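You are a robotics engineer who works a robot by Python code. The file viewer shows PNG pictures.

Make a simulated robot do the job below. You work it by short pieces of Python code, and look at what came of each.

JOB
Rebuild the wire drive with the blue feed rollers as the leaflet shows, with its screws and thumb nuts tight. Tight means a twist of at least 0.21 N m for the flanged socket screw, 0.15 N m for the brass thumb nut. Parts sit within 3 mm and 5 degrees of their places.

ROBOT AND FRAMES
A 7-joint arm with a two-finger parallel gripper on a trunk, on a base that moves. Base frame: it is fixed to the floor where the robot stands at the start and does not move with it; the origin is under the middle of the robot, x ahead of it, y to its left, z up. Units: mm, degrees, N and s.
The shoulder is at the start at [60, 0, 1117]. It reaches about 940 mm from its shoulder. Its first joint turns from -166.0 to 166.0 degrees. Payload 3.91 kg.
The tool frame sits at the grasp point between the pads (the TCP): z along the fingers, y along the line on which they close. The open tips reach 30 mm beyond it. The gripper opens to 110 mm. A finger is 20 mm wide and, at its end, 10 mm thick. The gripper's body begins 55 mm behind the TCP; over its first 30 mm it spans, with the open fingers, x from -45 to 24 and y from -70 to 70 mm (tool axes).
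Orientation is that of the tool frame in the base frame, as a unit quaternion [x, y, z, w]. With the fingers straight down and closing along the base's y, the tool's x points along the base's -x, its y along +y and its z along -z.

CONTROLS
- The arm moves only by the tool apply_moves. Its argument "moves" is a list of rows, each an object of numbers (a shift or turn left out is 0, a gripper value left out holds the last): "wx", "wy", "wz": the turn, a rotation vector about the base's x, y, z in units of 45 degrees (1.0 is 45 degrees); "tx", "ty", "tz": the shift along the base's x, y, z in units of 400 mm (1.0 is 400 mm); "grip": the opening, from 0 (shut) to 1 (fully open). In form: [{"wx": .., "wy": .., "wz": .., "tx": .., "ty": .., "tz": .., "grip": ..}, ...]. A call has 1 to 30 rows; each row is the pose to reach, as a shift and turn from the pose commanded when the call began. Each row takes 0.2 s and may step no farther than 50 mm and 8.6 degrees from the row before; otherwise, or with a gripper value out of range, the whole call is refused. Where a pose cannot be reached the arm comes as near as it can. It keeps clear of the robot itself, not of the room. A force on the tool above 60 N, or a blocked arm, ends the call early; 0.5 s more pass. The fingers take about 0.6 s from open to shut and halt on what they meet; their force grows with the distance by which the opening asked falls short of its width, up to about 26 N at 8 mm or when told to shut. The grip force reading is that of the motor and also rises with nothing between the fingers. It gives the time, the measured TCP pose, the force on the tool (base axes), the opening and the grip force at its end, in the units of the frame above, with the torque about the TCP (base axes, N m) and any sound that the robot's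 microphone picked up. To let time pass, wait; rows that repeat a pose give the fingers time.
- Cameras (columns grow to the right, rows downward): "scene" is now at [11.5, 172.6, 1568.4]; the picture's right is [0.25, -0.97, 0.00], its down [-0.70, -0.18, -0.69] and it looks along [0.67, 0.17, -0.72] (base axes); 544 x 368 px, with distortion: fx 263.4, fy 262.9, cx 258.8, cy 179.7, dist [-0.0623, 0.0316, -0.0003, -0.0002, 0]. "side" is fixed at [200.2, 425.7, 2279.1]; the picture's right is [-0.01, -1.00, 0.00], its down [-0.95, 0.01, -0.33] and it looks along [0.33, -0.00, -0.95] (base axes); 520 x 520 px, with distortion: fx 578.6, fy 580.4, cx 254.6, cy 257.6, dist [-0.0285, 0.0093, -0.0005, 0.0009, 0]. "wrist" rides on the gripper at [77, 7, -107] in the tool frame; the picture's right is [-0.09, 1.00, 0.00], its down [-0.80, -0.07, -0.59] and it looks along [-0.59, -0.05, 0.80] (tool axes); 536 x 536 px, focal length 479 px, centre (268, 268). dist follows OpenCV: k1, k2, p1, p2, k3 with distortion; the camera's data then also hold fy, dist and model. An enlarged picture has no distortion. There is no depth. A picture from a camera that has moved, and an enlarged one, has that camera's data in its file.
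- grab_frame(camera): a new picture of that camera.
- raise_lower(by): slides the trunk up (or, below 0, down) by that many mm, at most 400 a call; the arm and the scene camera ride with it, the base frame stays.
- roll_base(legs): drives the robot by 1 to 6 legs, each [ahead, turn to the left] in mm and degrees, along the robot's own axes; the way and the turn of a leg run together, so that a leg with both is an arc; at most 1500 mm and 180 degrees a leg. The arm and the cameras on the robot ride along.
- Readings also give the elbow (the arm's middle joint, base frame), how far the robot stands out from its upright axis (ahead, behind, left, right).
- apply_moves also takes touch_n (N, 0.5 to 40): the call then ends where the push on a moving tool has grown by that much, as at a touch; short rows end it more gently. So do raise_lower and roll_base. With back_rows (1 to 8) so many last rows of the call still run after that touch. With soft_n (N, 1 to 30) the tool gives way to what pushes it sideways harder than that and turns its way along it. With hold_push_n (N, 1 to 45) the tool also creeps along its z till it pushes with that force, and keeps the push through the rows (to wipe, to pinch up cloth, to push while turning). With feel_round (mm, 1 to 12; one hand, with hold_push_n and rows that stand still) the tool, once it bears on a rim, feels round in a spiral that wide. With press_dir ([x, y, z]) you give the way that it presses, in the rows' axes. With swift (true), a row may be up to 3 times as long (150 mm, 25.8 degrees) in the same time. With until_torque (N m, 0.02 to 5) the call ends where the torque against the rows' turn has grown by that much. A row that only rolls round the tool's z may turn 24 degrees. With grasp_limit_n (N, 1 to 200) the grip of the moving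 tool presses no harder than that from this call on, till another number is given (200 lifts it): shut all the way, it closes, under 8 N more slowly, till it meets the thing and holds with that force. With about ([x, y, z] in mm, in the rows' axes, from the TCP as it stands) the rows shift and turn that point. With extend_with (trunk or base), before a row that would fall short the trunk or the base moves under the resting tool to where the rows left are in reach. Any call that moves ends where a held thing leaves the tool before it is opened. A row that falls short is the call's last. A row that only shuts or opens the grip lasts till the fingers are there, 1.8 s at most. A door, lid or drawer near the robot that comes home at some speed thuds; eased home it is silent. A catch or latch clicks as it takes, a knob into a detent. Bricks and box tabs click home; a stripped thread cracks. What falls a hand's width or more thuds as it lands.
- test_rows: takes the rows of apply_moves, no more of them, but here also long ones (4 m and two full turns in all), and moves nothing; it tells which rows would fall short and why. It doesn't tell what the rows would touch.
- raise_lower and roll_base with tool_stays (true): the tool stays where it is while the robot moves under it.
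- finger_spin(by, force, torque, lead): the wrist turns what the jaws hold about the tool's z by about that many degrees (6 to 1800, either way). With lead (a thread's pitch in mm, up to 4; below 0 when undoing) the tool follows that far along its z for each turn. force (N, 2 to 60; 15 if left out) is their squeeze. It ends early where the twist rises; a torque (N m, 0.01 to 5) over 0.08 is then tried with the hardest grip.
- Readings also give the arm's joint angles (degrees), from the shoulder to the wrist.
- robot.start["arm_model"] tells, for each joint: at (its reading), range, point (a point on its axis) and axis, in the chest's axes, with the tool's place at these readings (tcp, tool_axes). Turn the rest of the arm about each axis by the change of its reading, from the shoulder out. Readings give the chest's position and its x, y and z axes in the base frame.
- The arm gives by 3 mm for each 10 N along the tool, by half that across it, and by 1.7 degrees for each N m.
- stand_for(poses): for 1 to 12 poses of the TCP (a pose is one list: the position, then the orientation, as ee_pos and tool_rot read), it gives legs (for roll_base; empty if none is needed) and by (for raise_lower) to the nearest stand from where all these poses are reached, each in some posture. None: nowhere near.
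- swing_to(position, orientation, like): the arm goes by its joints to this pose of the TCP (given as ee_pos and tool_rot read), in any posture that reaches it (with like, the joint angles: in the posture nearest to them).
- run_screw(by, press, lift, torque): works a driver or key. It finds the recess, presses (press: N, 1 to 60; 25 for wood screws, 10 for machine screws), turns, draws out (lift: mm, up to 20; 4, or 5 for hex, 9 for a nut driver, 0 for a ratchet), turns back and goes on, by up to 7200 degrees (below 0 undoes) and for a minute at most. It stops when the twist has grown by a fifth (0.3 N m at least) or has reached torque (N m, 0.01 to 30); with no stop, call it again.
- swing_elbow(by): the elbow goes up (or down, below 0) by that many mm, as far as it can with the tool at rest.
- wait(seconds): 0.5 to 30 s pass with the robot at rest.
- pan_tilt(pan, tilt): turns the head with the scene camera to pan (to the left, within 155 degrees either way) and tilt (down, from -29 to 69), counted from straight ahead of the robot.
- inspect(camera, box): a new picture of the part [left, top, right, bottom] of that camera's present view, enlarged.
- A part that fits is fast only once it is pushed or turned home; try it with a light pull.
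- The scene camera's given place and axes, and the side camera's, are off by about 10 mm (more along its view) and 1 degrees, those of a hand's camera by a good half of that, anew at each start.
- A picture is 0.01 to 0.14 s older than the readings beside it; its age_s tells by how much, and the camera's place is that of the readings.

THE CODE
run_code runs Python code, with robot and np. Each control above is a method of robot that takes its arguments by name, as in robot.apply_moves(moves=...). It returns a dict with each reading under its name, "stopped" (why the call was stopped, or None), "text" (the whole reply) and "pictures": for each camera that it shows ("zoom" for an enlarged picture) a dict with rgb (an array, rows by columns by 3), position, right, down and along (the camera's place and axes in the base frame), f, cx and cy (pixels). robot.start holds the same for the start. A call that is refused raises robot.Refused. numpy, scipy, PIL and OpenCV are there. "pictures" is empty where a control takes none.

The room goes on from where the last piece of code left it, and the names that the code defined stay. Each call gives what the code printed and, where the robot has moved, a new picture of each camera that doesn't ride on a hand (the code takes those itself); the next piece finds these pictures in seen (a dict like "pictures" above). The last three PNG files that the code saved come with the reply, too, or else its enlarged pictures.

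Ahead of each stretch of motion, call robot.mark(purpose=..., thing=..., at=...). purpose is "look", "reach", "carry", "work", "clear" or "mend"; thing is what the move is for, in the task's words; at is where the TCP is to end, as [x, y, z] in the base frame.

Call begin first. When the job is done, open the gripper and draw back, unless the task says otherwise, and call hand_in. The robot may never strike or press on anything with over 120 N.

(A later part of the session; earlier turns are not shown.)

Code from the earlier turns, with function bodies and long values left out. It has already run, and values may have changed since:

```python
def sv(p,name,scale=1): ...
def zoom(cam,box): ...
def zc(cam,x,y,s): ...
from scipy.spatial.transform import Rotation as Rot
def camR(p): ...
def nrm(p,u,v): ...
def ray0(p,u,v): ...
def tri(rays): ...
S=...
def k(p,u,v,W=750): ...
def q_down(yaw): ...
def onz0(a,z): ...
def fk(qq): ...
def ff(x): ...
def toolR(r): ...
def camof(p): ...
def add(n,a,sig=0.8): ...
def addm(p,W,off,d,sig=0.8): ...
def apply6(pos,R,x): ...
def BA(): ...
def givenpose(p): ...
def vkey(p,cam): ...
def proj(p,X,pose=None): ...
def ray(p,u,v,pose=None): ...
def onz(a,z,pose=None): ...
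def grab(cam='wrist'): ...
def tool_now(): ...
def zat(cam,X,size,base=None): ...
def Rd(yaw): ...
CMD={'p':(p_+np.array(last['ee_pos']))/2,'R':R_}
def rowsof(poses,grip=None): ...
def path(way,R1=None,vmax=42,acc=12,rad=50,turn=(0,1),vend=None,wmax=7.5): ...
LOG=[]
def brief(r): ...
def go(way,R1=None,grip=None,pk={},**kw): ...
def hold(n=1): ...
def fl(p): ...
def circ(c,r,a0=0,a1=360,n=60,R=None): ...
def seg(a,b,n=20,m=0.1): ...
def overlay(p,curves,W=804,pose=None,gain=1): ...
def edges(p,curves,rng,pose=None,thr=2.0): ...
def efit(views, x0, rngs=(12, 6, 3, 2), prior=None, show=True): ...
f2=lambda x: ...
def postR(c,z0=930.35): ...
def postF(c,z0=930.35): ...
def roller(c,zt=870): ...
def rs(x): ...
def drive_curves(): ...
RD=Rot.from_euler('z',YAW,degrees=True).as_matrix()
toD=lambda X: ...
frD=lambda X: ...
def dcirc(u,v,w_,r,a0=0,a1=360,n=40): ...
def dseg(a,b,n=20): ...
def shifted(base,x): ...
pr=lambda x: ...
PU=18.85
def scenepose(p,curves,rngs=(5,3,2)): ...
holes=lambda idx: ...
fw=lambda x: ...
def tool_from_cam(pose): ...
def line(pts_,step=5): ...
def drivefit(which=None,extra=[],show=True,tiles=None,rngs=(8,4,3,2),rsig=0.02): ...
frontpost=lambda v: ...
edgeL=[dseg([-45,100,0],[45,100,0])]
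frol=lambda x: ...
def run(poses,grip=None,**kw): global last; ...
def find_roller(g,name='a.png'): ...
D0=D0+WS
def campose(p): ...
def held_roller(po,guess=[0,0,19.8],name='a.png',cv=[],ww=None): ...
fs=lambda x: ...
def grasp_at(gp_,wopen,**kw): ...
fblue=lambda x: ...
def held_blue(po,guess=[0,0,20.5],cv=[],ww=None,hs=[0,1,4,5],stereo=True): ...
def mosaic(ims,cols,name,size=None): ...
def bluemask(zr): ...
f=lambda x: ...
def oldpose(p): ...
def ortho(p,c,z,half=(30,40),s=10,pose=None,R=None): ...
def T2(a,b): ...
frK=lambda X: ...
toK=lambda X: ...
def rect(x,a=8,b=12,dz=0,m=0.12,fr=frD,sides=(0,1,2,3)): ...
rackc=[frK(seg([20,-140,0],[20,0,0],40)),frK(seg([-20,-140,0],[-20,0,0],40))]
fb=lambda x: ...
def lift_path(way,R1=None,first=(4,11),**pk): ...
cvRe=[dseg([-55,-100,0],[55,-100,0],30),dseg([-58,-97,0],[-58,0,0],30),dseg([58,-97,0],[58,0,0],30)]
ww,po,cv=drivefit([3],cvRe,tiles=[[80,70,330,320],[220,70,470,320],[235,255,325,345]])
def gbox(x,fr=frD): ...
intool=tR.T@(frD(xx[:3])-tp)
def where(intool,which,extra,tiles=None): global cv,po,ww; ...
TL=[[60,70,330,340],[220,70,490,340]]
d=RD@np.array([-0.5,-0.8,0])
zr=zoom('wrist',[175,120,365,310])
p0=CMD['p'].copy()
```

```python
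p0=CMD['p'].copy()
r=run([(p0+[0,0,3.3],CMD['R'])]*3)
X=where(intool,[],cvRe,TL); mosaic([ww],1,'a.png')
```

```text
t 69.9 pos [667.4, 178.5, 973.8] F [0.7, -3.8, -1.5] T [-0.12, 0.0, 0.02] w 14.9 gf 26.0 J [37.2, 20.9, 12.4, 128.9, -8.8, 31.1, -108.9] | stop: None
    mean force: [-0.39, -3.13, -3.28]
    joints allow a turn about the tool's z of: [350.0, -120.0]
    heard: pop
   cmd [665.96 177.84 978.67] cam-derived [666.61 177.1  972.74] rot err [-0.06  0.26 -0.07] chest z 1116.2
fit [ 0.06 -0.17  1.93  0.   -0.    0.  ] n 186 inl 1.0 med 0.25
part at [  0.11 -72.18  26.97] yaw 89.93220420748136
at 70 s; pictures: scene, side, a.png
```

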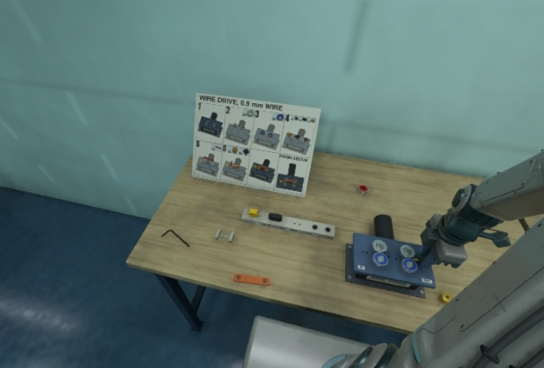

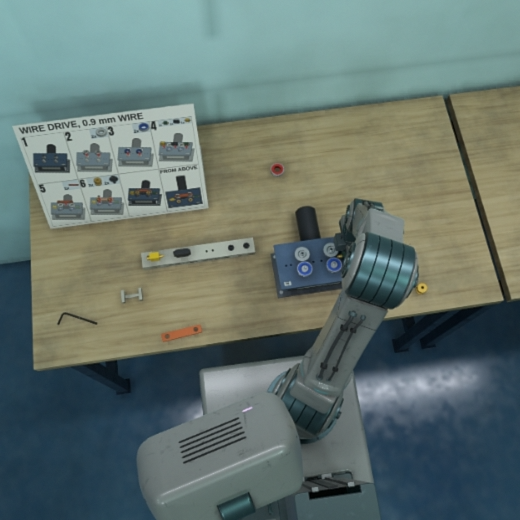

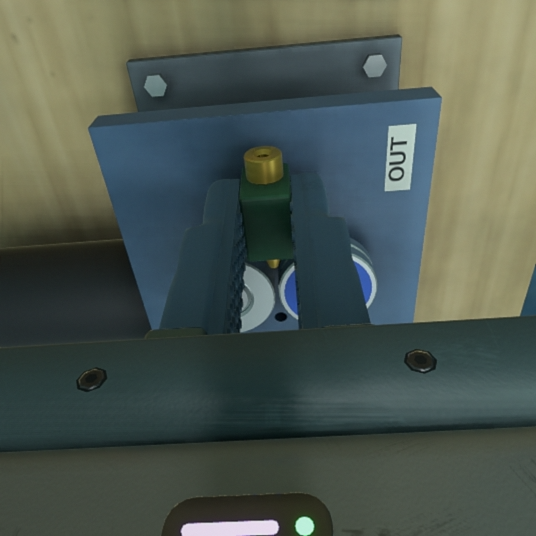

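```python
robot.mark(purpose='mend',thing='green wire guide',at=fl(frD([0,-73.3,39.9])))
p0=CMD['p'].copy()
r=run(line([p0+[0,-0.6,5.5]],3))
X=where(intool,[],cvRe,TL); mosaic([ww],1,'a.png')
```

```text
t 70.7 pos [667.7, 179.7, 979.2] F [-0.5, 0.5, -1.0] T [0.01, -0.04, 0.02] w 14.9 gf 25.6 J [37.5, 20.2, 12.8, 128.8, -8.2, 32.0, -109.3] | stop: None
    joints allow a turn about the tool's z of: [350.0, -120.0]
   cmd [665.96 177.24 984.17] cam-derived [667.65 180.91 979.13] rot err [ 0.16  0.16 -0.18] chest z 1116.2
fit [-0.97  1.11  0.91  0.   -0.    0.1 ] n 188 inl 0.97 med 0.24
part at [  0.68 -67.07  32.34] yaw 89.92306915708299
at 71 s; pictures: scene, side, a.png
```

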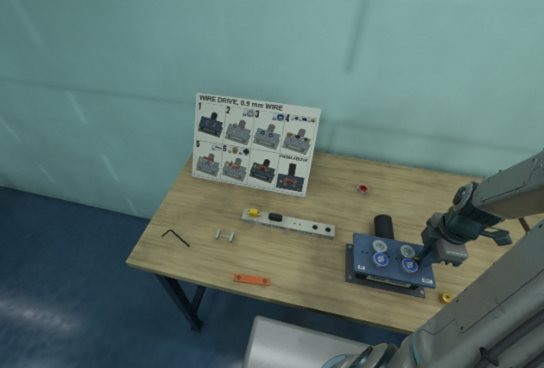

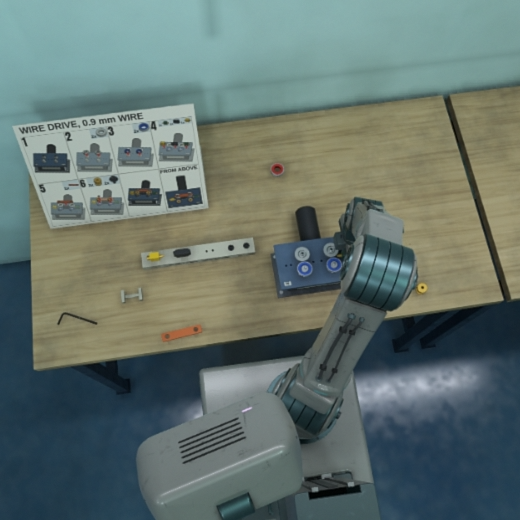

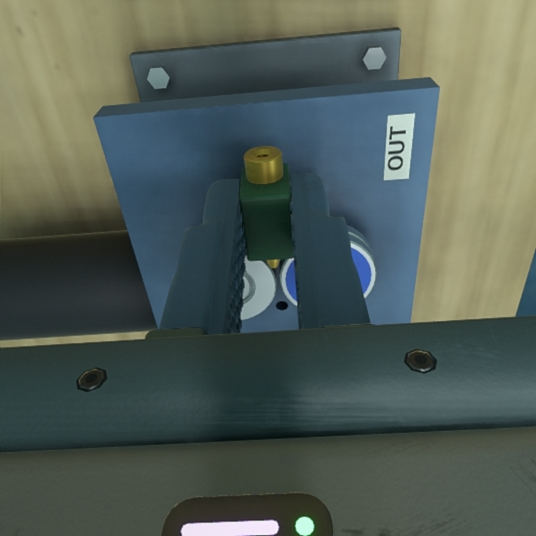

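```python
def lab(x): 
    P=[[x[0],x[2],.2],[x[1],x[2],.2],[x[1],x[3],.2],[x[0],x[3],.2]]
    return [frD(seg(P[i],P[(i+1)%4],12,.1)) for i in range(4)]
spS=scenepose(S['drive'],holes(range(6)))
LAB={}
for n,(a_,b_) in {'IN':((135,556),(189,577)),'OUT':((613,487),(690,505))}.items():
    A=toD(onz(k(S['drive'],*a_),D0[2],spS));B=toD(onz(k(S['drive'],*b_),D0[2],spS))
    LAB[n]=lab(efit([(S['drive'],lab,spS)],[A[0],B[0],A[1],B[1]],rngs=(2,2)))
cvRe2=cvRe+LAB['OUT']
X=where(intool,[3],cvRe2,TL); mosaic([overlay(ww,cv,pose=po)],1,'a.png')
```

```text
fit [0. 0.] n 240 inl 1.0 med 0.25
fit [-41.36 -50.59  90.12  73.98] n 48 inl 1.0 med 0.0
fit [-41.39 -50.61 -68.02 -92.14] n 48 inl 1.0 med 0.0
fit [-0.47 -2.42  0.91  0.    0.    0.1 ] n 408 inl 1.0 med 0.25
part at [  0.71 -70.63  32.34] yaw 89.9242320456187
at 71 s; pictures: a.png
```

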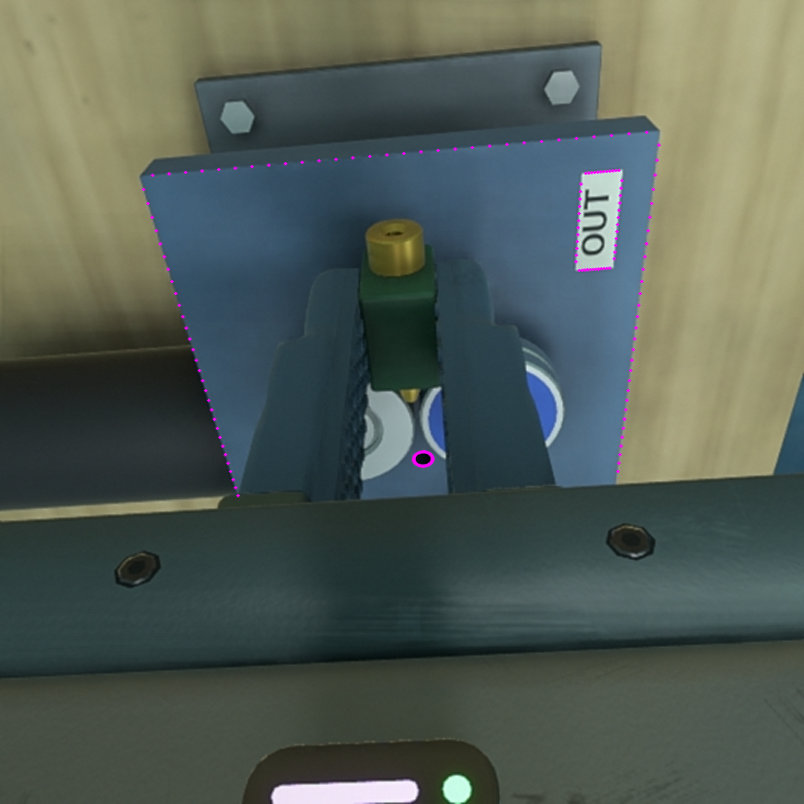

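```python
CMD['p']=tool_from_cam(po)[0]
d=RD@np.array([-0.95,-1.9,0]); p0=CMD['p'].copy()
r=run(line([p0+d],1.2))
X=where(intool,[3],cvRe2,TL)
d=RD@np.array([-0.25-X[0],-72.5-X[1],0]); p0=CMD['p'].copy(); print(d)
r=run(line([p0+d],0.6)+[(p0+d,CMD['R'])]*8,hold_push_n=9)
X=where(intool,[3],cvRe2,TL); mosaic([overlay(ww,cv,pose=po)],1,'a.png')
```

```text
t 71.3 pos [666.9, 176.3, 979.0] F [0.0, -0.3, 0.4] T [0.01, -0.06, -0.02] w 14.9 gf 25.8 J [38.0, 20.2, 12.8, 128.8, -8.1, 32.0, -109.9] | stop: None
    joints allow a turn about the tool's z of: [350.0, -120.0]
   cmd [666.34 176.48 980.04] cam-derived [665.78 176.8  978.93] rot err [ 0.16  0.21 -0.06] chest z 1116.2
fit [ 0.05 -1.67  0.79  0.07 -0.    0.  ] n 406 inl 1.0 med 0.25
part at [ -0.92 -73.65  32.12] yaw 89.94157186435393
[0.52 1.23 0.  ]
t 73.7 pos [667.0, 177.5, 970.5] F [0.6, 1.1, 9.5] T [0.09, -0.01, 0.05] w 14.9 gf 26.1 J [37.6, 21.3, 12.6, 129.0, -8.6, 30.6, -109.4] | stop: None
    mean force: [0.42, 0.83, 6.75]
    joints allow a turn about the tool's z of: [350.0, -120.0]
    heard: snap
   cmd [666.85 177.71 969.98] cam-derived [666.4  176.97 969.46] rot err [ 0.19  0.03 -0.11] chest z 1116.2
fit [-0.07 -0.74  2.48  0.05  0.    0.07] n 399 inl 0.99 med 0.23
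part at [ -0.33 -72.66  24.31] yaw 89.95628714246787
at 74 s; pictures: scene, side, a.png
```

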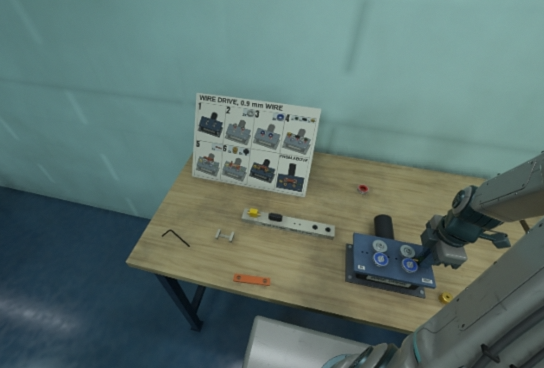

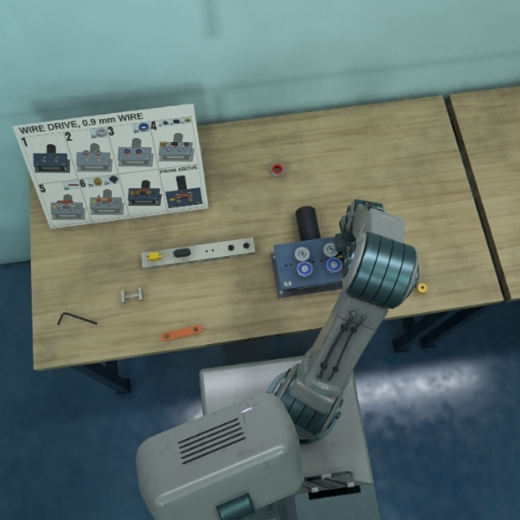

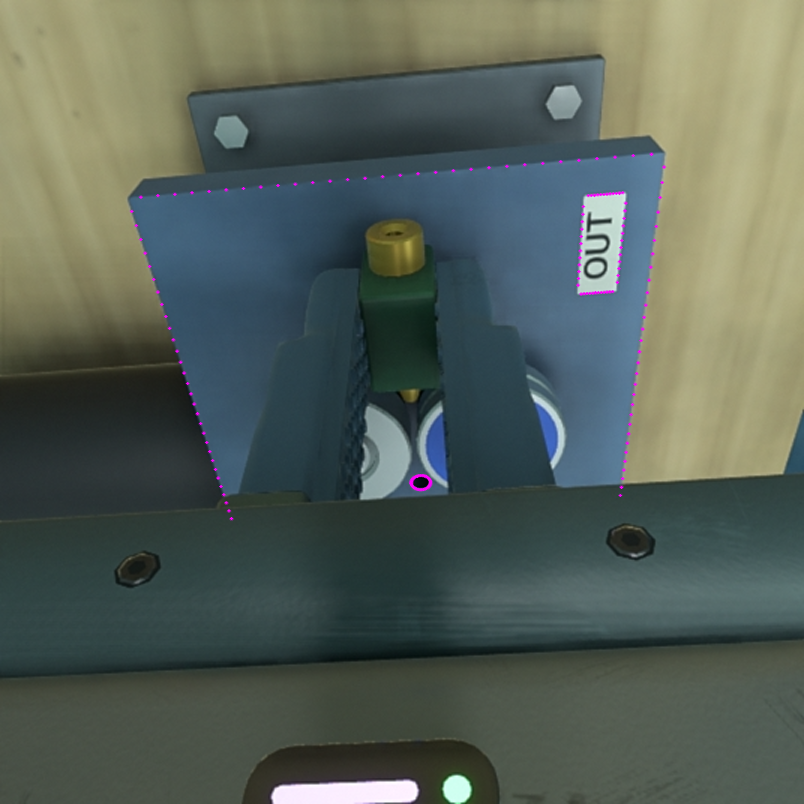

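```python
robot.mark(purpose='work',thing='green wire guide',at=fl(CMD['p']))
p0=CMD['p'].copy()
r=run([(p0+[0,0,3],CMD['R'])]+[(p0+[0,0,4.3],CMD['R'])]*3)
X=where(intool,[3],cvRe2,TL)
assert X[2]<24.8 and 'pop' not in r['text']
CMD['p']=tool_from_cam(po)[0]-[0,0,1]
robot.mark(purpose='clear',thing='green wire guide',at=fl(CMD['p']))
r=run(hold(1),30)
pre=frK([0,40,23+30+18])
robot.mark(purpose='reach',thing='black wire guide',at=fl(frK([0,40,38])))
r=go([CMD['p']+[0,0,56],pre+[0,-25,72],pre],pk=dict(rad=36))
def octo(x,dz=0,fr=frD,sides=range(8),m=.15):
    R=Rot.from_euler('z',x[3],degrees=True).as_matrix()
    P=np.array([[2.5,22,dz],[-2.5,22,dz],[-7,14,dz],[-7,-14,dz],[-2.5,-22,dz],[2.5,-22,dz],[7,-14,dz],[7,14,dz]])@R.T+x[:3]
    return [fr(seg(P[i],P[(i+1)%8],12,m)) for i in sides]
ww=grab(); z3=zat('wrist',frK([0,40,15]),220,ww); po=campose(ww)
fo=lambda x:octo(np.r_[x[:3],0],fr=frK,sides=(0,1,2,6,7))+octo(np.r_[x[:3],0],-x[3],fr=frK,sides=(3,4,5))
x=efit([(z3,fo,po)],[0,40,23,23],rngs=(14,8,4,2),prior=lambda x:[(x[2]-23)/1,(x[3]-23)/1])
tp,tR=tool_from_cam(po); print('in tool',tR.T@(frK(x[:3])-tp))
mosaic([overlay(ww,rackc),overlay(z3,fo(x))],2,'a.png')
```

```text
t 74.6 pos [667.1, 177.5, 970.5] F [0.7, 2.3, -1.0] T [0.09, -0.05, -0.01] w 14.9 gf 26.8 J [37.8, 21.2, 12.7, 129.0, -8.5, 30.7, -109.6] | stop: None
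    mean force: [1.19, 3.13, -1.91]
    joints allow a turn about the tool's z of: [350.0, -120.0]
   cmd [666.85 177.71 974.28] cam-derived [666.48 176.93 969.49] rot err [ 0.28  0.09 -0.11] chest z 1116.1
fit [-0.09 -0.65  2.54  0.01  0.    0.08] n 399 inl 1.0 med 0.25
part at [ -0.3  -72.68  24.34] yaw 89.9651717498803
t 75.2 pos [667.0, 176.5, 971.6] F [0.3, -0.2, 0.3] T [0.02, 0.01, 0.0] w 29.9 gf 0.1 J [37.5, 20.9, 12.4, 129.3, -9.0, 30.4, -109.1] | stop: None
    mean force: [0.68, 1.43, -0.57]
    joints allow a turn about the tool's z of: [350.0, -120.0]
   cmd [666.28 176.29 971.04] cam-derived [666.47 175.53 971.66] rot err [-0.25 -0.12 -0.11] chest z 1116.2
t 78.6 pos [698.3, 589.8, 953.7] F [-0.1, 0.3, 0.6] T [-0.02, -0.03, 0.0] w 29.9 gf 0.0 J [-13.2, 34.6, 20.9, 110.0, -18.8, 38.7, -45.4] | stop: None
    joints allow a turn about the tool's z of: [280.0, -160.0]
   cmd [697.38 588.07 951.93] cam-derived [696.85 588.91 952.78] rot err [ 0.06  0.1  -0.1 ] chest z 1116.2
fit [-0.01 40.43 20.01 22.82] n 98 inl 0.99 med 0.23
in tool [ 0.54 -0.49 51.84]
at 79 s; pictures: scene, side, a.png
```

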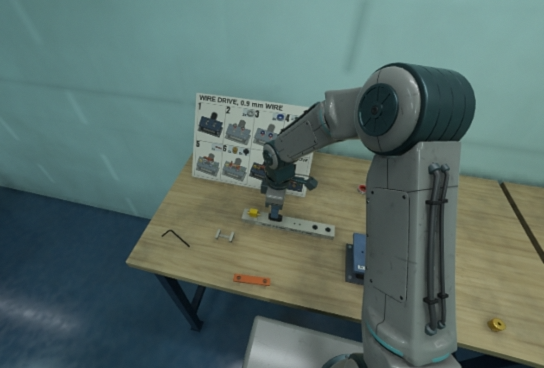

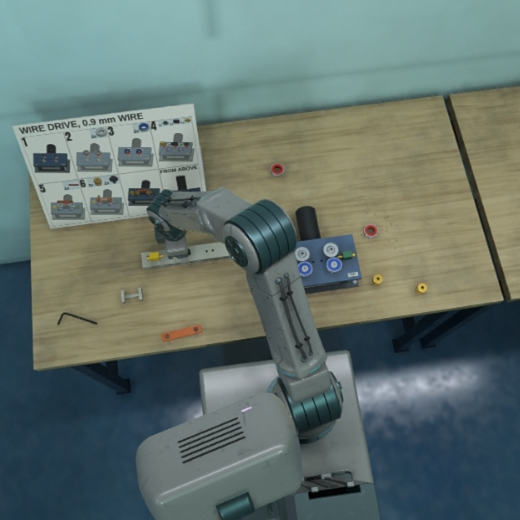

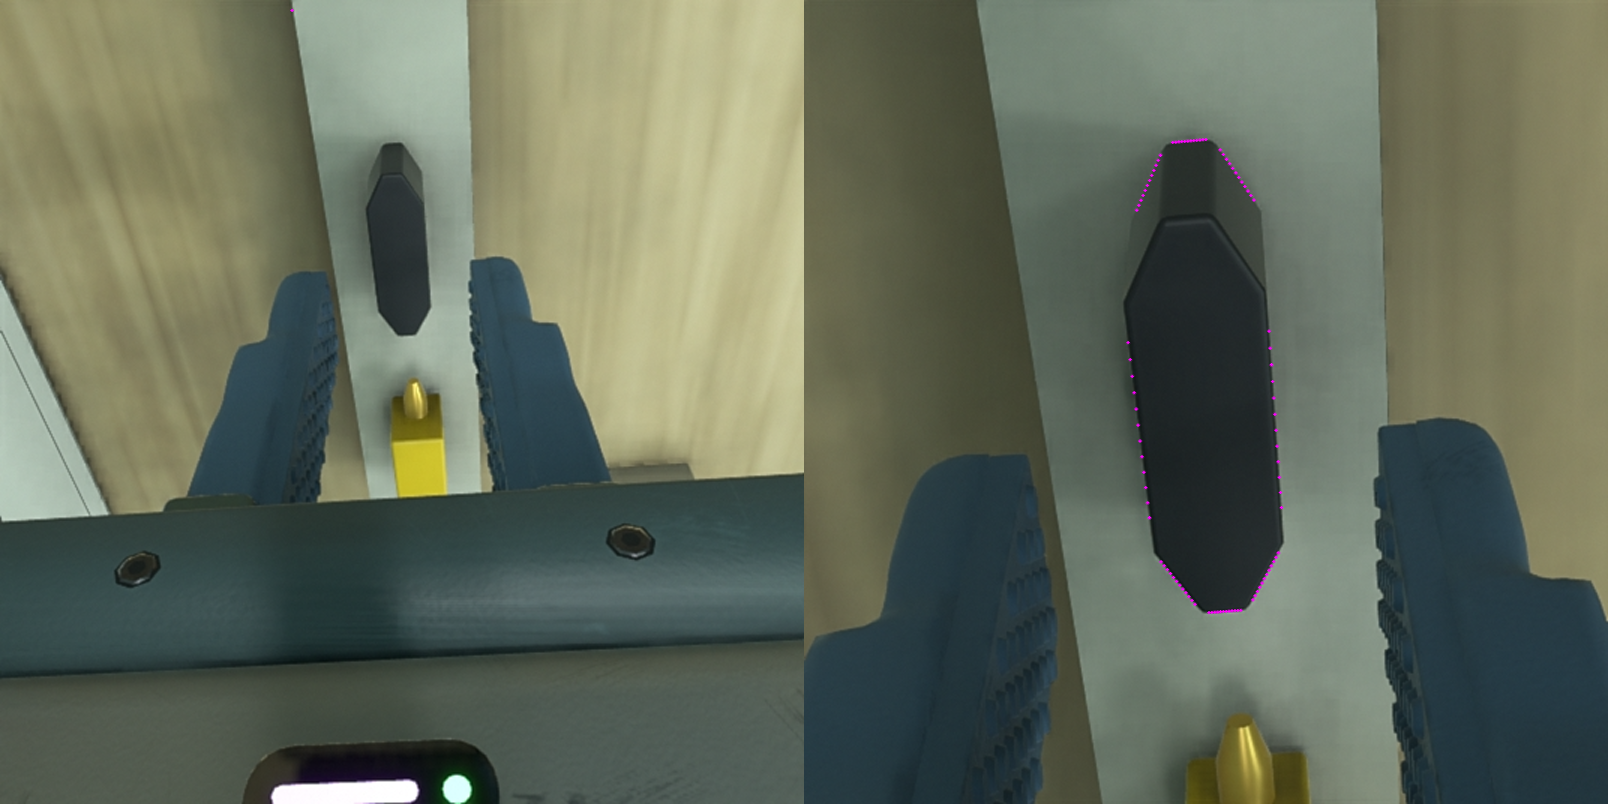

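```python
tgt=frK([0,39.5,38]); gp_=tgt+0.7*(CMD['p']-tp)
r=grasp_at(gp_,30)
assert 11<r['width']<16
gz=zoom('wrist',[160,105,380,325]); gpo=campose(gz); gw=grab()
hv=frD([0,0.5,38+16])
robot.mark(purpose='carry',thing='black wire guide',at=fl(frD([0,0,39])))
hv=frD([0,0.5,38+21])
r=run(lift_path([CMD['p']+[0,0,108],hv+[0,0,36],hv],rad=36))
ww=grab()
mosaic([overlay(ww,holes(range(6))),gz,zat('scene',frD([0,0,15]),90)],3,'a.png',800)
```

```text
t 80.1 pos [698.4, 587.5, 919.1] F [0.5, 1.5, 0.8] T [0.0, -0.02, 0.0] w 13.0 gf 26.3 J [-14.5, 38.3, 19.0, 110.7, -20.7, 34.4, -44.0] | stop: None
    mean force: [-0.04, 0.19, -0.23]
    joints allow a turn about the tool's z of: [290.0, -160.0]
   cmd [697.83 586.98 918.33] cam-derived [697.38 587.64 919.13] rot err [ 0.02  0.09 -0.18] chest z 1116.2
t 83.8 pos [655.5, 250.5, 991.8] F [-0.1, 0.6, 0.1] T [0.02, 0.02, 0.04] w 13.0 gf 26.0 J [30.1, 15.4, 15.8, 133.5, -7.8, 31.9, -99.2] | stop: None
    joints allow a turn about the tool's z of: [340.0, -130.0]
   cmd [656.58 250.25 991.11] cam-derived [656.92 250.27 991.25] rot err [ 0.04 -0.02 -0.06] chest z 1116.2
at 84 s; pictures: scene, side, a.png
```

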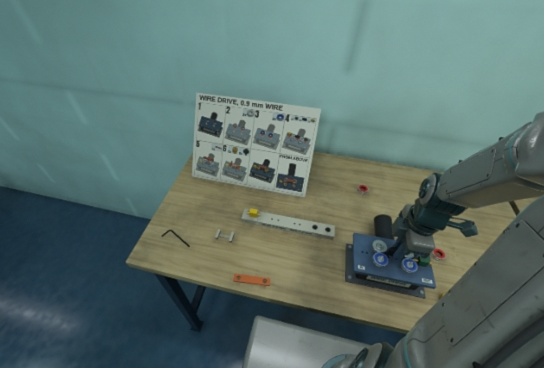

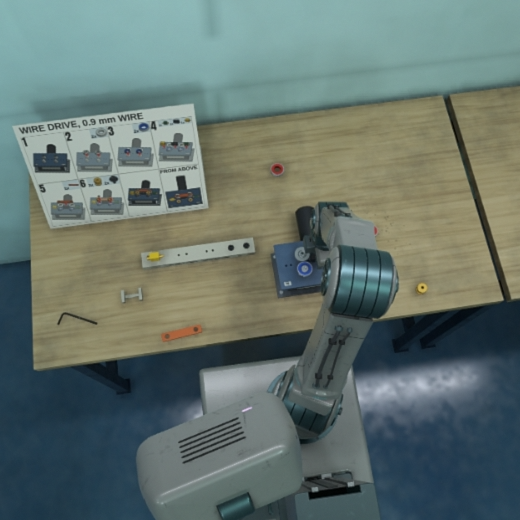

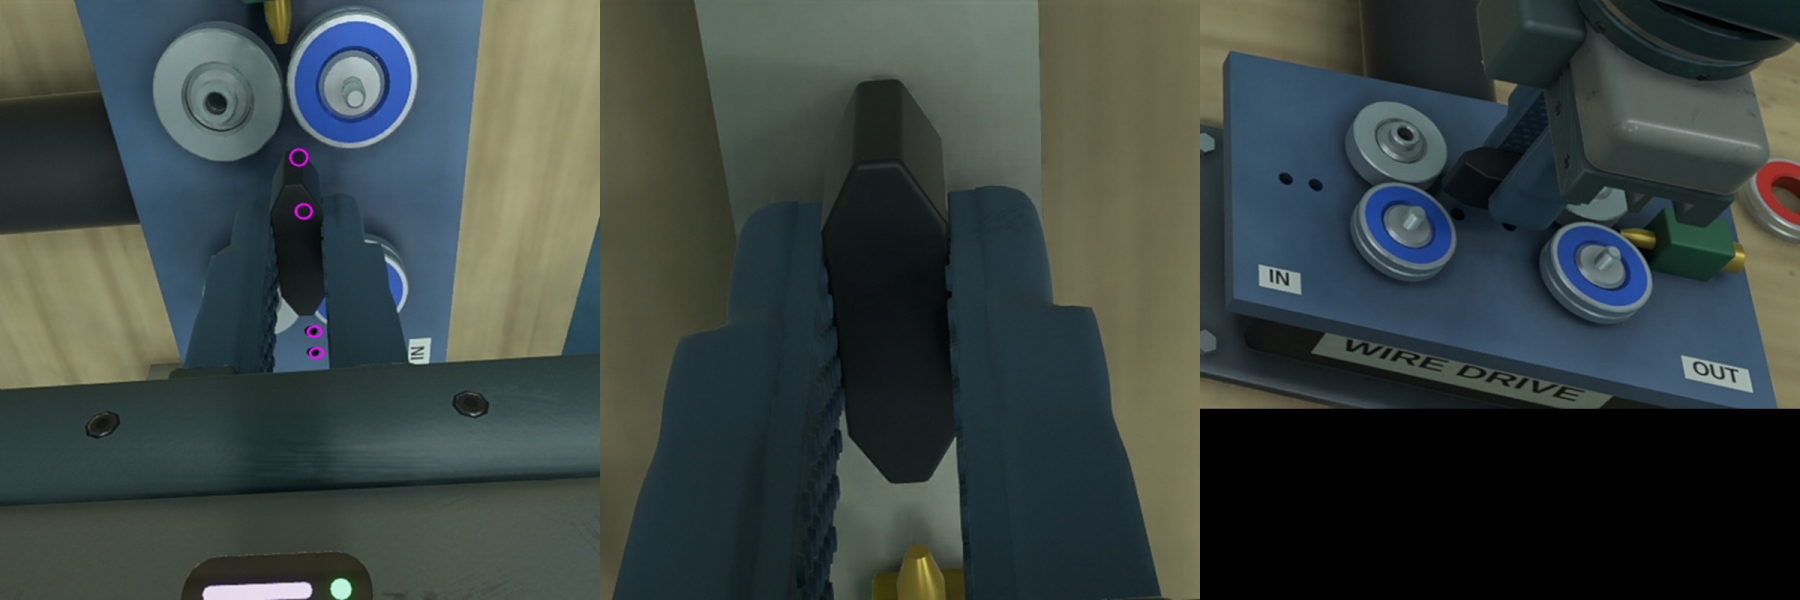

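```python
cvM=[dseg([-58,-60,0],[-58,60,0],40),dseg([58,-60,0],[58,50,0],40),dcirc(-PU,-36,27.7,2.0)]
TM=[[50,0,300,250],[210,0,460,250],[235,255,325,345]]
ww,po,cv=drivefit([0,1],cvM,tiles=TM)
tp,tR=tool_from_cam(po); print(toD(tp))
zr=zoom('wrist',[160,105,380,325]); zr['rgb']=np.clip(zr['rgb']*2.0,0,255)
fo=lambda x:octo(np.r_[x[:3],x[4]],sides=(0,1,7))+octo(np.r_[x[:3],x[4]],-x[3],sides=(3,4,5))
zt=toD(tp)[2]-40.3
x=efit([(zr,fo,po)],np.r_[toD(tp)[:2],zt+22,22,0],rngs=(14,8,4,2),prior=lambda x:[(x[2]-x[3]-zt)/.1])
print('in tool',tR.T@(frD(x[:3])-tp))
cz=zat('scene',frD([0,20,15]),90); sp=scenepose(cz,holes([0,1])+LAB['IN'])
mosaic([overlay(ww,cv,pose=po),overlay(zr,fo(x)+octo(np.r_[x[:3],x[4]],sides=(3,4,5)),pose=po),overlay(cz,octo(np.r_[x[:3],x[4]])+octo(np.r_[x[:3],x[4]],-x[3]),2400,pose=sp,gain=1.7)[300:1104,900:1704]],3,'a.png')
```

```text
fit [-0.63 -0.94  1.35 -0.03  0.29 -0.04] n 385 inl 0.99 med 0.25
[-0.92 -0.37 60.46]
fit [-0.9   1.49 43.11 22.95 -0.08] n 73 inl 0.99 med 0.21
in tool [-1.85 -0.1  17.36]
fit [0.02 0.  ] n 128 inl 1.0 med 0.23
at 84 s; pictures: a.png
```

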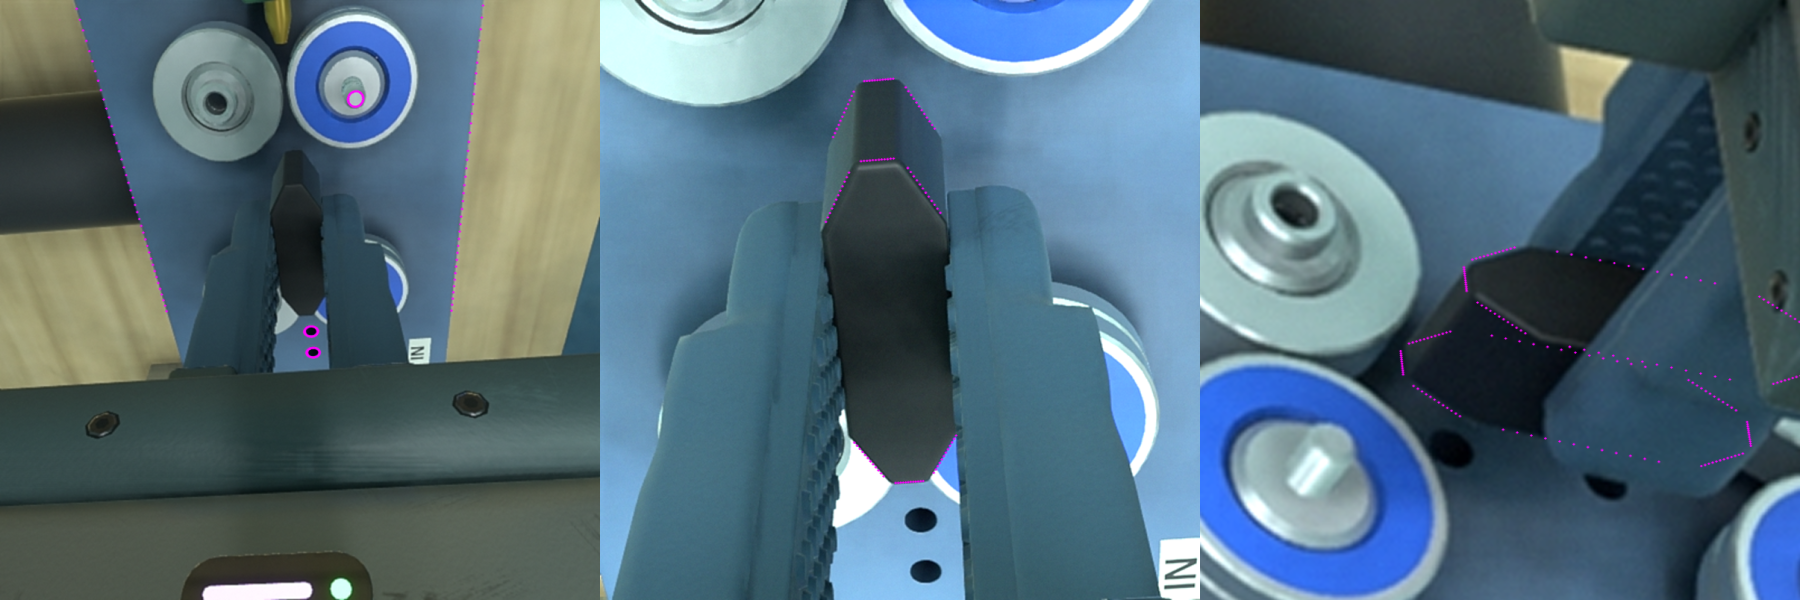

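```python
intool=np.array([-1.75,-0.1,40.3])
d=RD@np.array([0.7,-1.3,0]); p0=CMD['p'].copy()
r=run(line([p0+d-[0,0,3],p0+d-[0,0,10.5]],4))
X=where(intool,[],cvM+LAB['IN'][3:],TM)
def push_in(X,tgt,n=9,F=9):
    e=np.array([tgt[0]-X[0],tgt[1]-X[1],0]); d=RD@e*0.8; p0=CMD['p'].copy(); print('e',e)
    assert np.linalg.norm(e)<1.8
    return run(line([p0+d],0.7)+[(p0+d,CMD['R'])]*n,hold_push_n=F)
robot.mark(purpose='work',thing='black wire guide',at=fl(frD([0,-1.75,40.3])))
r=push_in(X,(0,0))
X=where(intool,[],cvM,TM); mosaic([overlay(ww,cv,pose=po),zat('scene',frD([0,0,15]),90)],2,'a.png',800)
```

```text
t 84.7 pos [658.2, 251.0, 981.4] F [0.5, 0.0, -0.3] T [-0.02, 0.02, 0.0] w 13.0 gf 26.3 J [29.6, 17.1, 15.3, 133.4, -8.8, 30.4, -98.3] | stop: None
    joints allow a turn about the tool's z of: [340.0, -130.0]
   cmd [657.44 249.05 980.61] cam-derived [659.01 248.76 981.17] rot err [-0.02  0.03 -0.12] chest z 1116.2
fit [ 0.05 -0.1   1.62  0.    0.27  0.03] n 224 inl 0.99 med 0.24
part at [ 1.57  0.45 10.41] yaw 89.90735363299575
e [-1.57 -0.45  0.  ]
t 87.1 pos [656.8, 248.8, 970.9] F [-0.2, -0.5, 9.1] T [0.05, 0.01, 0.01] w 13.0 gf 25.6 J [29.2, 18.5, 14.7, 133.9, -9.6, 28.5, -97.6] | stop: None
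    mean force: [-0.2, 0.05, 6.57]
    joints allow a turn about the tool's z of: [340.0, -130.0]
    heard: snap
   cmd [656.24 248.53 970.55] cam-derived [657.57 249.34 970.2 ] rot err [ 0.07  0.07 -0.14] chest z 1116.2
fit [-0.28 -1.23  2.43  0.    0.15  0.05] n 217 inl 0.99 med 0.23
part at [0.02 0.16 0.24] yaw 89.90471005886748
at 87 s; pictures: scene, side, a.png
```

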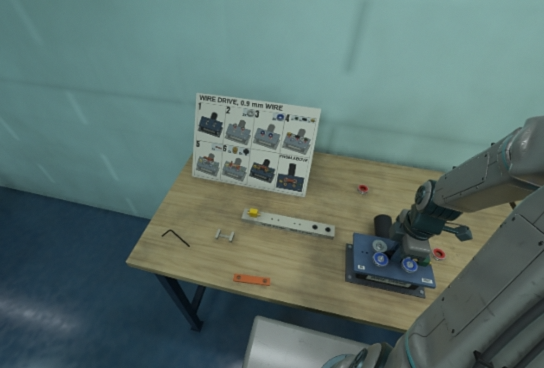

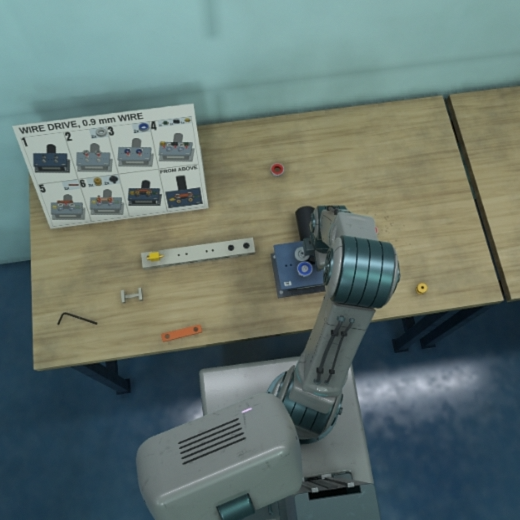

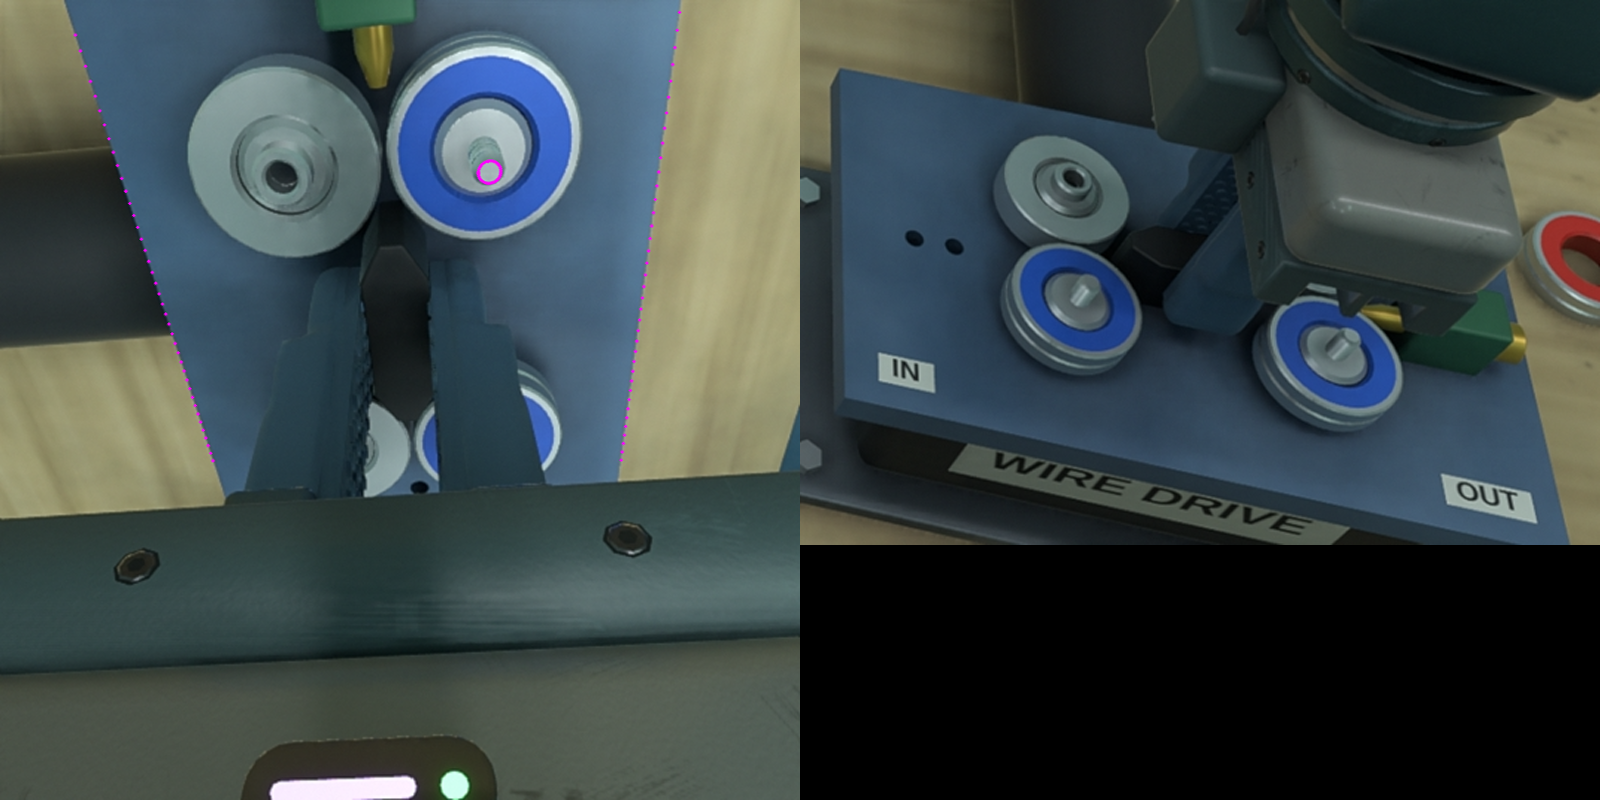

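```python
p0=CMD['p'].copy()
r=run([(p0+[0,0,2.8],CMD['R'])]+[(p0+[0,0,3.9],CMD['R'])]*3)
X=where(intool,[],cvM,TM)
assert X[2]<0.8 and 'pop' not in r['text']
CMD['p']=tool_from_cam(po)[0]-[0,0,1]
robot.mark(purpose='clear',thing='black wire guide',at=fl(CMD['p']))
r=run(hold(1),30)
pre=frK([0,110,23+30+18])
robot.mark(purpose='reach',thing='yellow wire guide',at=fl(frK([0,110,38])))
r=go([CMD['p']+[0,0,56],pre+[0,-25,72],pre],pk=dict(rad=36))
ww=grab(); z3=zat('wrist',frK([0,110,15]),200,ww); po=campose(ww)
fy=lambda x:rect(np.r_[x[:2],21,0],7.85,11.8,fr=frK,sides=(0,1,3))
x=efit([(z3,fy,po)],[0,110],rngs=(20,10,4,2))
tp,tR=tool_from_cam(po); print('in tool',tR.T@(frK([x[0],x[1],21])-tp))
mosaic([overlay(ww,rackc),overlay(z3,fy(x))],2,'a.png')
```

```text
t 88.0 pos [656.8, 248.8, 970.9] F [0.3, -2.7, -2.6] T [-0.02, -0.04, 0.0] w 13.0 gf 25.6 J [29.1, 18.4, 14.7, 134.0, -9.7, 28.5, -97.4] | stop: None
    mean force: [0.92, -2.52, -2.46]
    joints allow a turn about the tool's z of: [340.0, -130.0]
   cmd [656.24 248.53 974.45] cam-derived [657.55 249.43 970.22] rot err [ 0.01  0.08 -0.16] chest z 1116.1
fit [-0.28 -1.27  2.41  0.    0.15  0.04] n 217 inl 0.99 med 0.23
part at [0.02 0.17 0.25] yaw 89.8857107137762
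t 88.6 pos [656.6, 250.5, 971.7] F [-0.1, -0.4, -0.1] T [0.01, 0.04, -0.03] w 29.7 gf 0.1 J [29.1, 18.3, 14.8, 134.0, -9.6, 28.7, -97.5] | stop: None
    mean force: [0.13, -0.99, -0.96]
    joints allow a turn about the tool's z of: [340.0, -130.0]
   cmd [656.93 248.17 971.65] cam-derived [656.89 248.45 971.97] rot err [-0.03  0.15 -0.19] chest z 1116.2
t 92.0 pos [689.4, 659.7, 952.4] F [-0.4, -0.2, -0.7] T [-0.03, 0.01, -0.03] w 29.7 gf 0.0 J [-20.5, 39.1, 21.7, 101.9, -20.0, 42.9, -38.4] | stop: None
    joints allow a turn about the tool's z of: [270.0, -160.0]
   cmd [688.2  657.46 951.93] cam-derived [688.57 659.21 953.77] rot err [-0.1   0.14 -0.09] chest z 1116.2
fit [  0.37 110.91] n 60 inl 0.67 med 0.25
in tool [ 0.7   0.08 51.84]
at 92 s; pictures: scene, side, a.png
```

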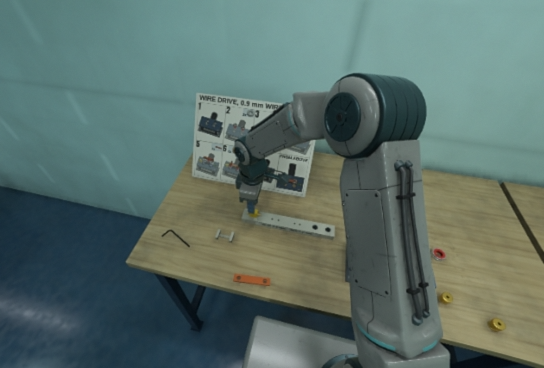

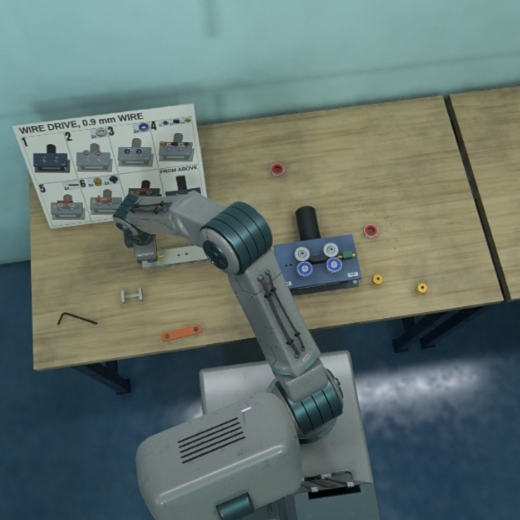

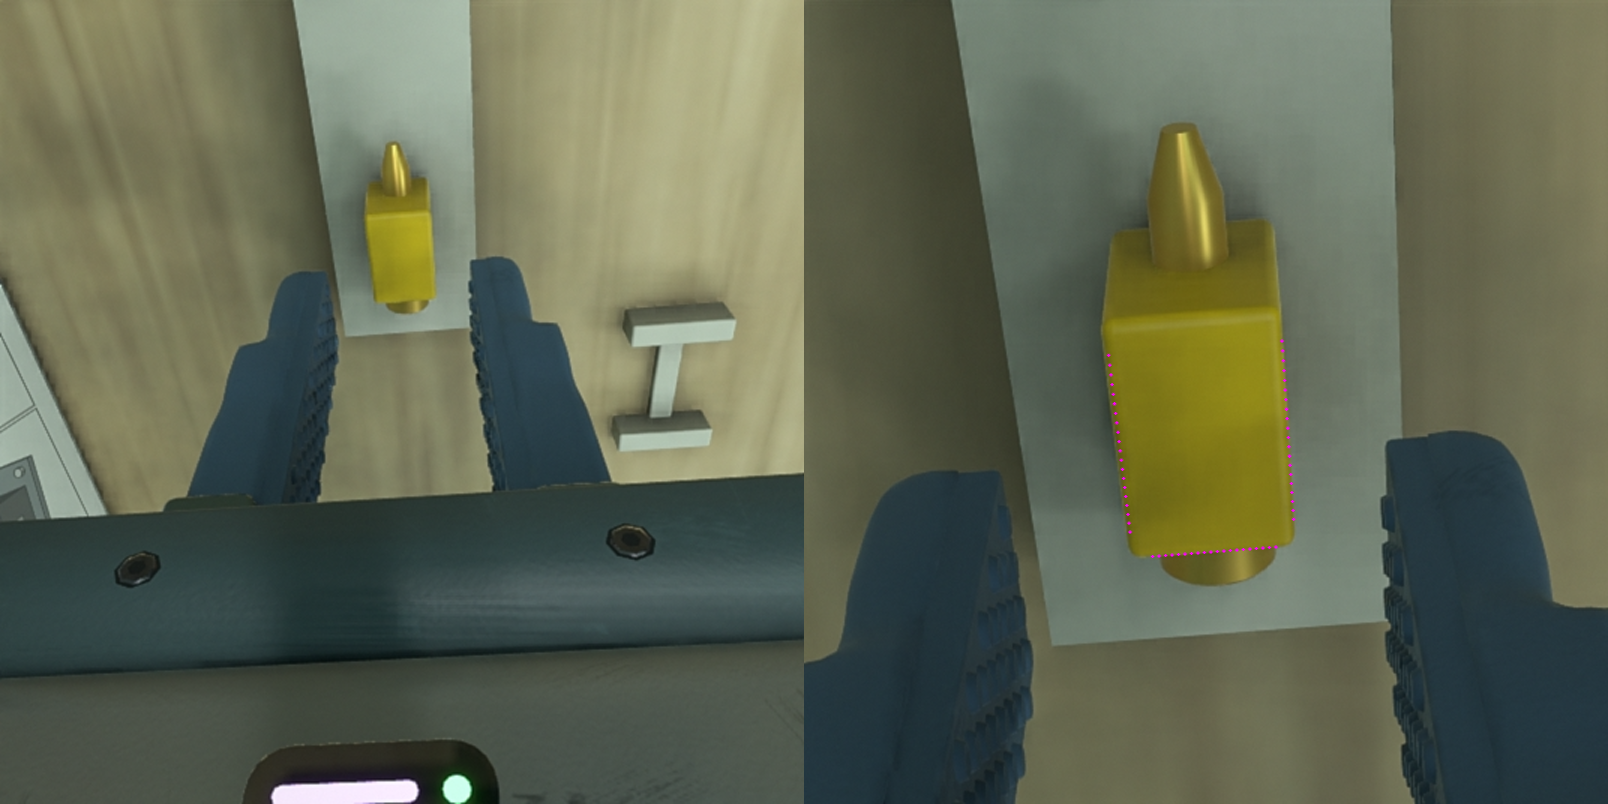

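```python
tgt=frK([0.5,111.2,38]); gp_=tgt+0.6*(CMD['p']-tp)
r=grasp_at(gp_,30)
assert 12<r['width']<18
gz=zoom('wrist',[160,105,380,325]); gpo=campose(gz); gw=grab(); zg=(r['ee_pos'][2]+LOG[-1][1][2])/2
robot.mark(purpose='carry',thing='yellow wire guide',at=fl(frD([0,72,40])))
hv=frD([0,72,38+19])
r=run(lift_path([CMD['p']+[0,0,104],hv+[0,0,34],hv],rad=36))
cvY=[dseg([-58,10,0],[-58,96,0],40),dseg([58,10,0],[58,96,0],40),dcirc(-PU,36,27.7,2.0),dseg([-55,100,0],[-32,100,0],10),dseg([55,100,0],[38,100,0],10)]+LAB['IN']
TY=[[50,30,330,310],[210,30,490,310]]
ww,po,cv=drivefit([],cvY,tiles=TY)
tp,tR=tool_from_cam(po); print(toD(tp))
zr=zoom('wrist',[160,105,380,325])
hz=zg-878.9; zt=toD(tp)[2]-hz; print(hz)
def fy(x):
    X=np.r_[x[:3],0]
    b=rect(X,7.85,11.8,dz=-x[3],sides=(2,),m=.06)[0]
    return rect(X,7.85,11.8,sides=(0,))+[b[:5],b[-5:]]+[frD(seg(X[:3]+[s_*7.85,-11.8,0],X[:3]+[s_*7.85,-11.8,-x[3]],12)) for s_ in(-1,1)]
x=efit([(zr,fy,po)],np.r_[toD(tp)[:2],zt+23,23],rngs=(14,8,4,2),prior=lambda x:[(x[2]-x[3]-zt)/.1])
print('in tool',tR.T@(frD(x[:3])-tp))
cz=zat('scene',frD([0,50,15]),90); sp=scenepose(cz,LAB['IN']+edgeL)
mosaic([overlay(ww,cv,pose=po),overlay(zr,fy(x),pose=po),overlay(cz,rect(np.r_[x[:3],0])+rect(np.r_[x[:3],0],dz=-x[3]),2400,pose=sp,gain=1.3)[300:1104,700:1504]],3,'a.png')
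```

```text
t 93.5 pos [689.5, 658.4, 918.4] F [0.6, -0.4, 1.1] T [0.03, 0.02, -0.03] w 14.8 gf 25.9 J [-21.5, 42.5, 20.1, 102.5, -21.7, 38.8, -37.2] | stop: None
    mean force: [-0.03, 0.0, -0.18]
    joints allow a turn about the tool's z of: [270.0, -170.0]
   cmd [688.32 657.67 917.82] cam-derived [688.57 658.03 916.45] rot err [-0.04  0.08 -0.01] chest z 1116.2
t 97.2 pos [647.0, 323.2, 989.1] F [-0.4, -1.1, -0.9] T [0.0, 0.0, -0.04] w 14.8 gf 26.5 J [21.1, 14.6, 19.0, 135.9, -9.4, 30.7, -85.5] | stop: None
    joints allow a turn about the tool's z of: [330.0, -140.0]
   cmd [647.2  321.13 989.11] cam-derived [646.86 322.1  989.6 ] rot err [-0.    0.02 -0.07] chest z 1116.2
fit [ 0.41 -0.21  0.51 -0.    0.19  0.01] n 398 inl 1.0 med 0.24
[-0.21 72.79 58.02]
38.52676960262568
fit [-0.31 73.56 42.68 23.16] n 54 inl 0.83 med 0.45
in tool [-0.76  0.05 15.34]
fit [0.02 0.  ] n 68 inl 1.0 med 0.02
at 97 s; pictures: scene, side, a.png
```

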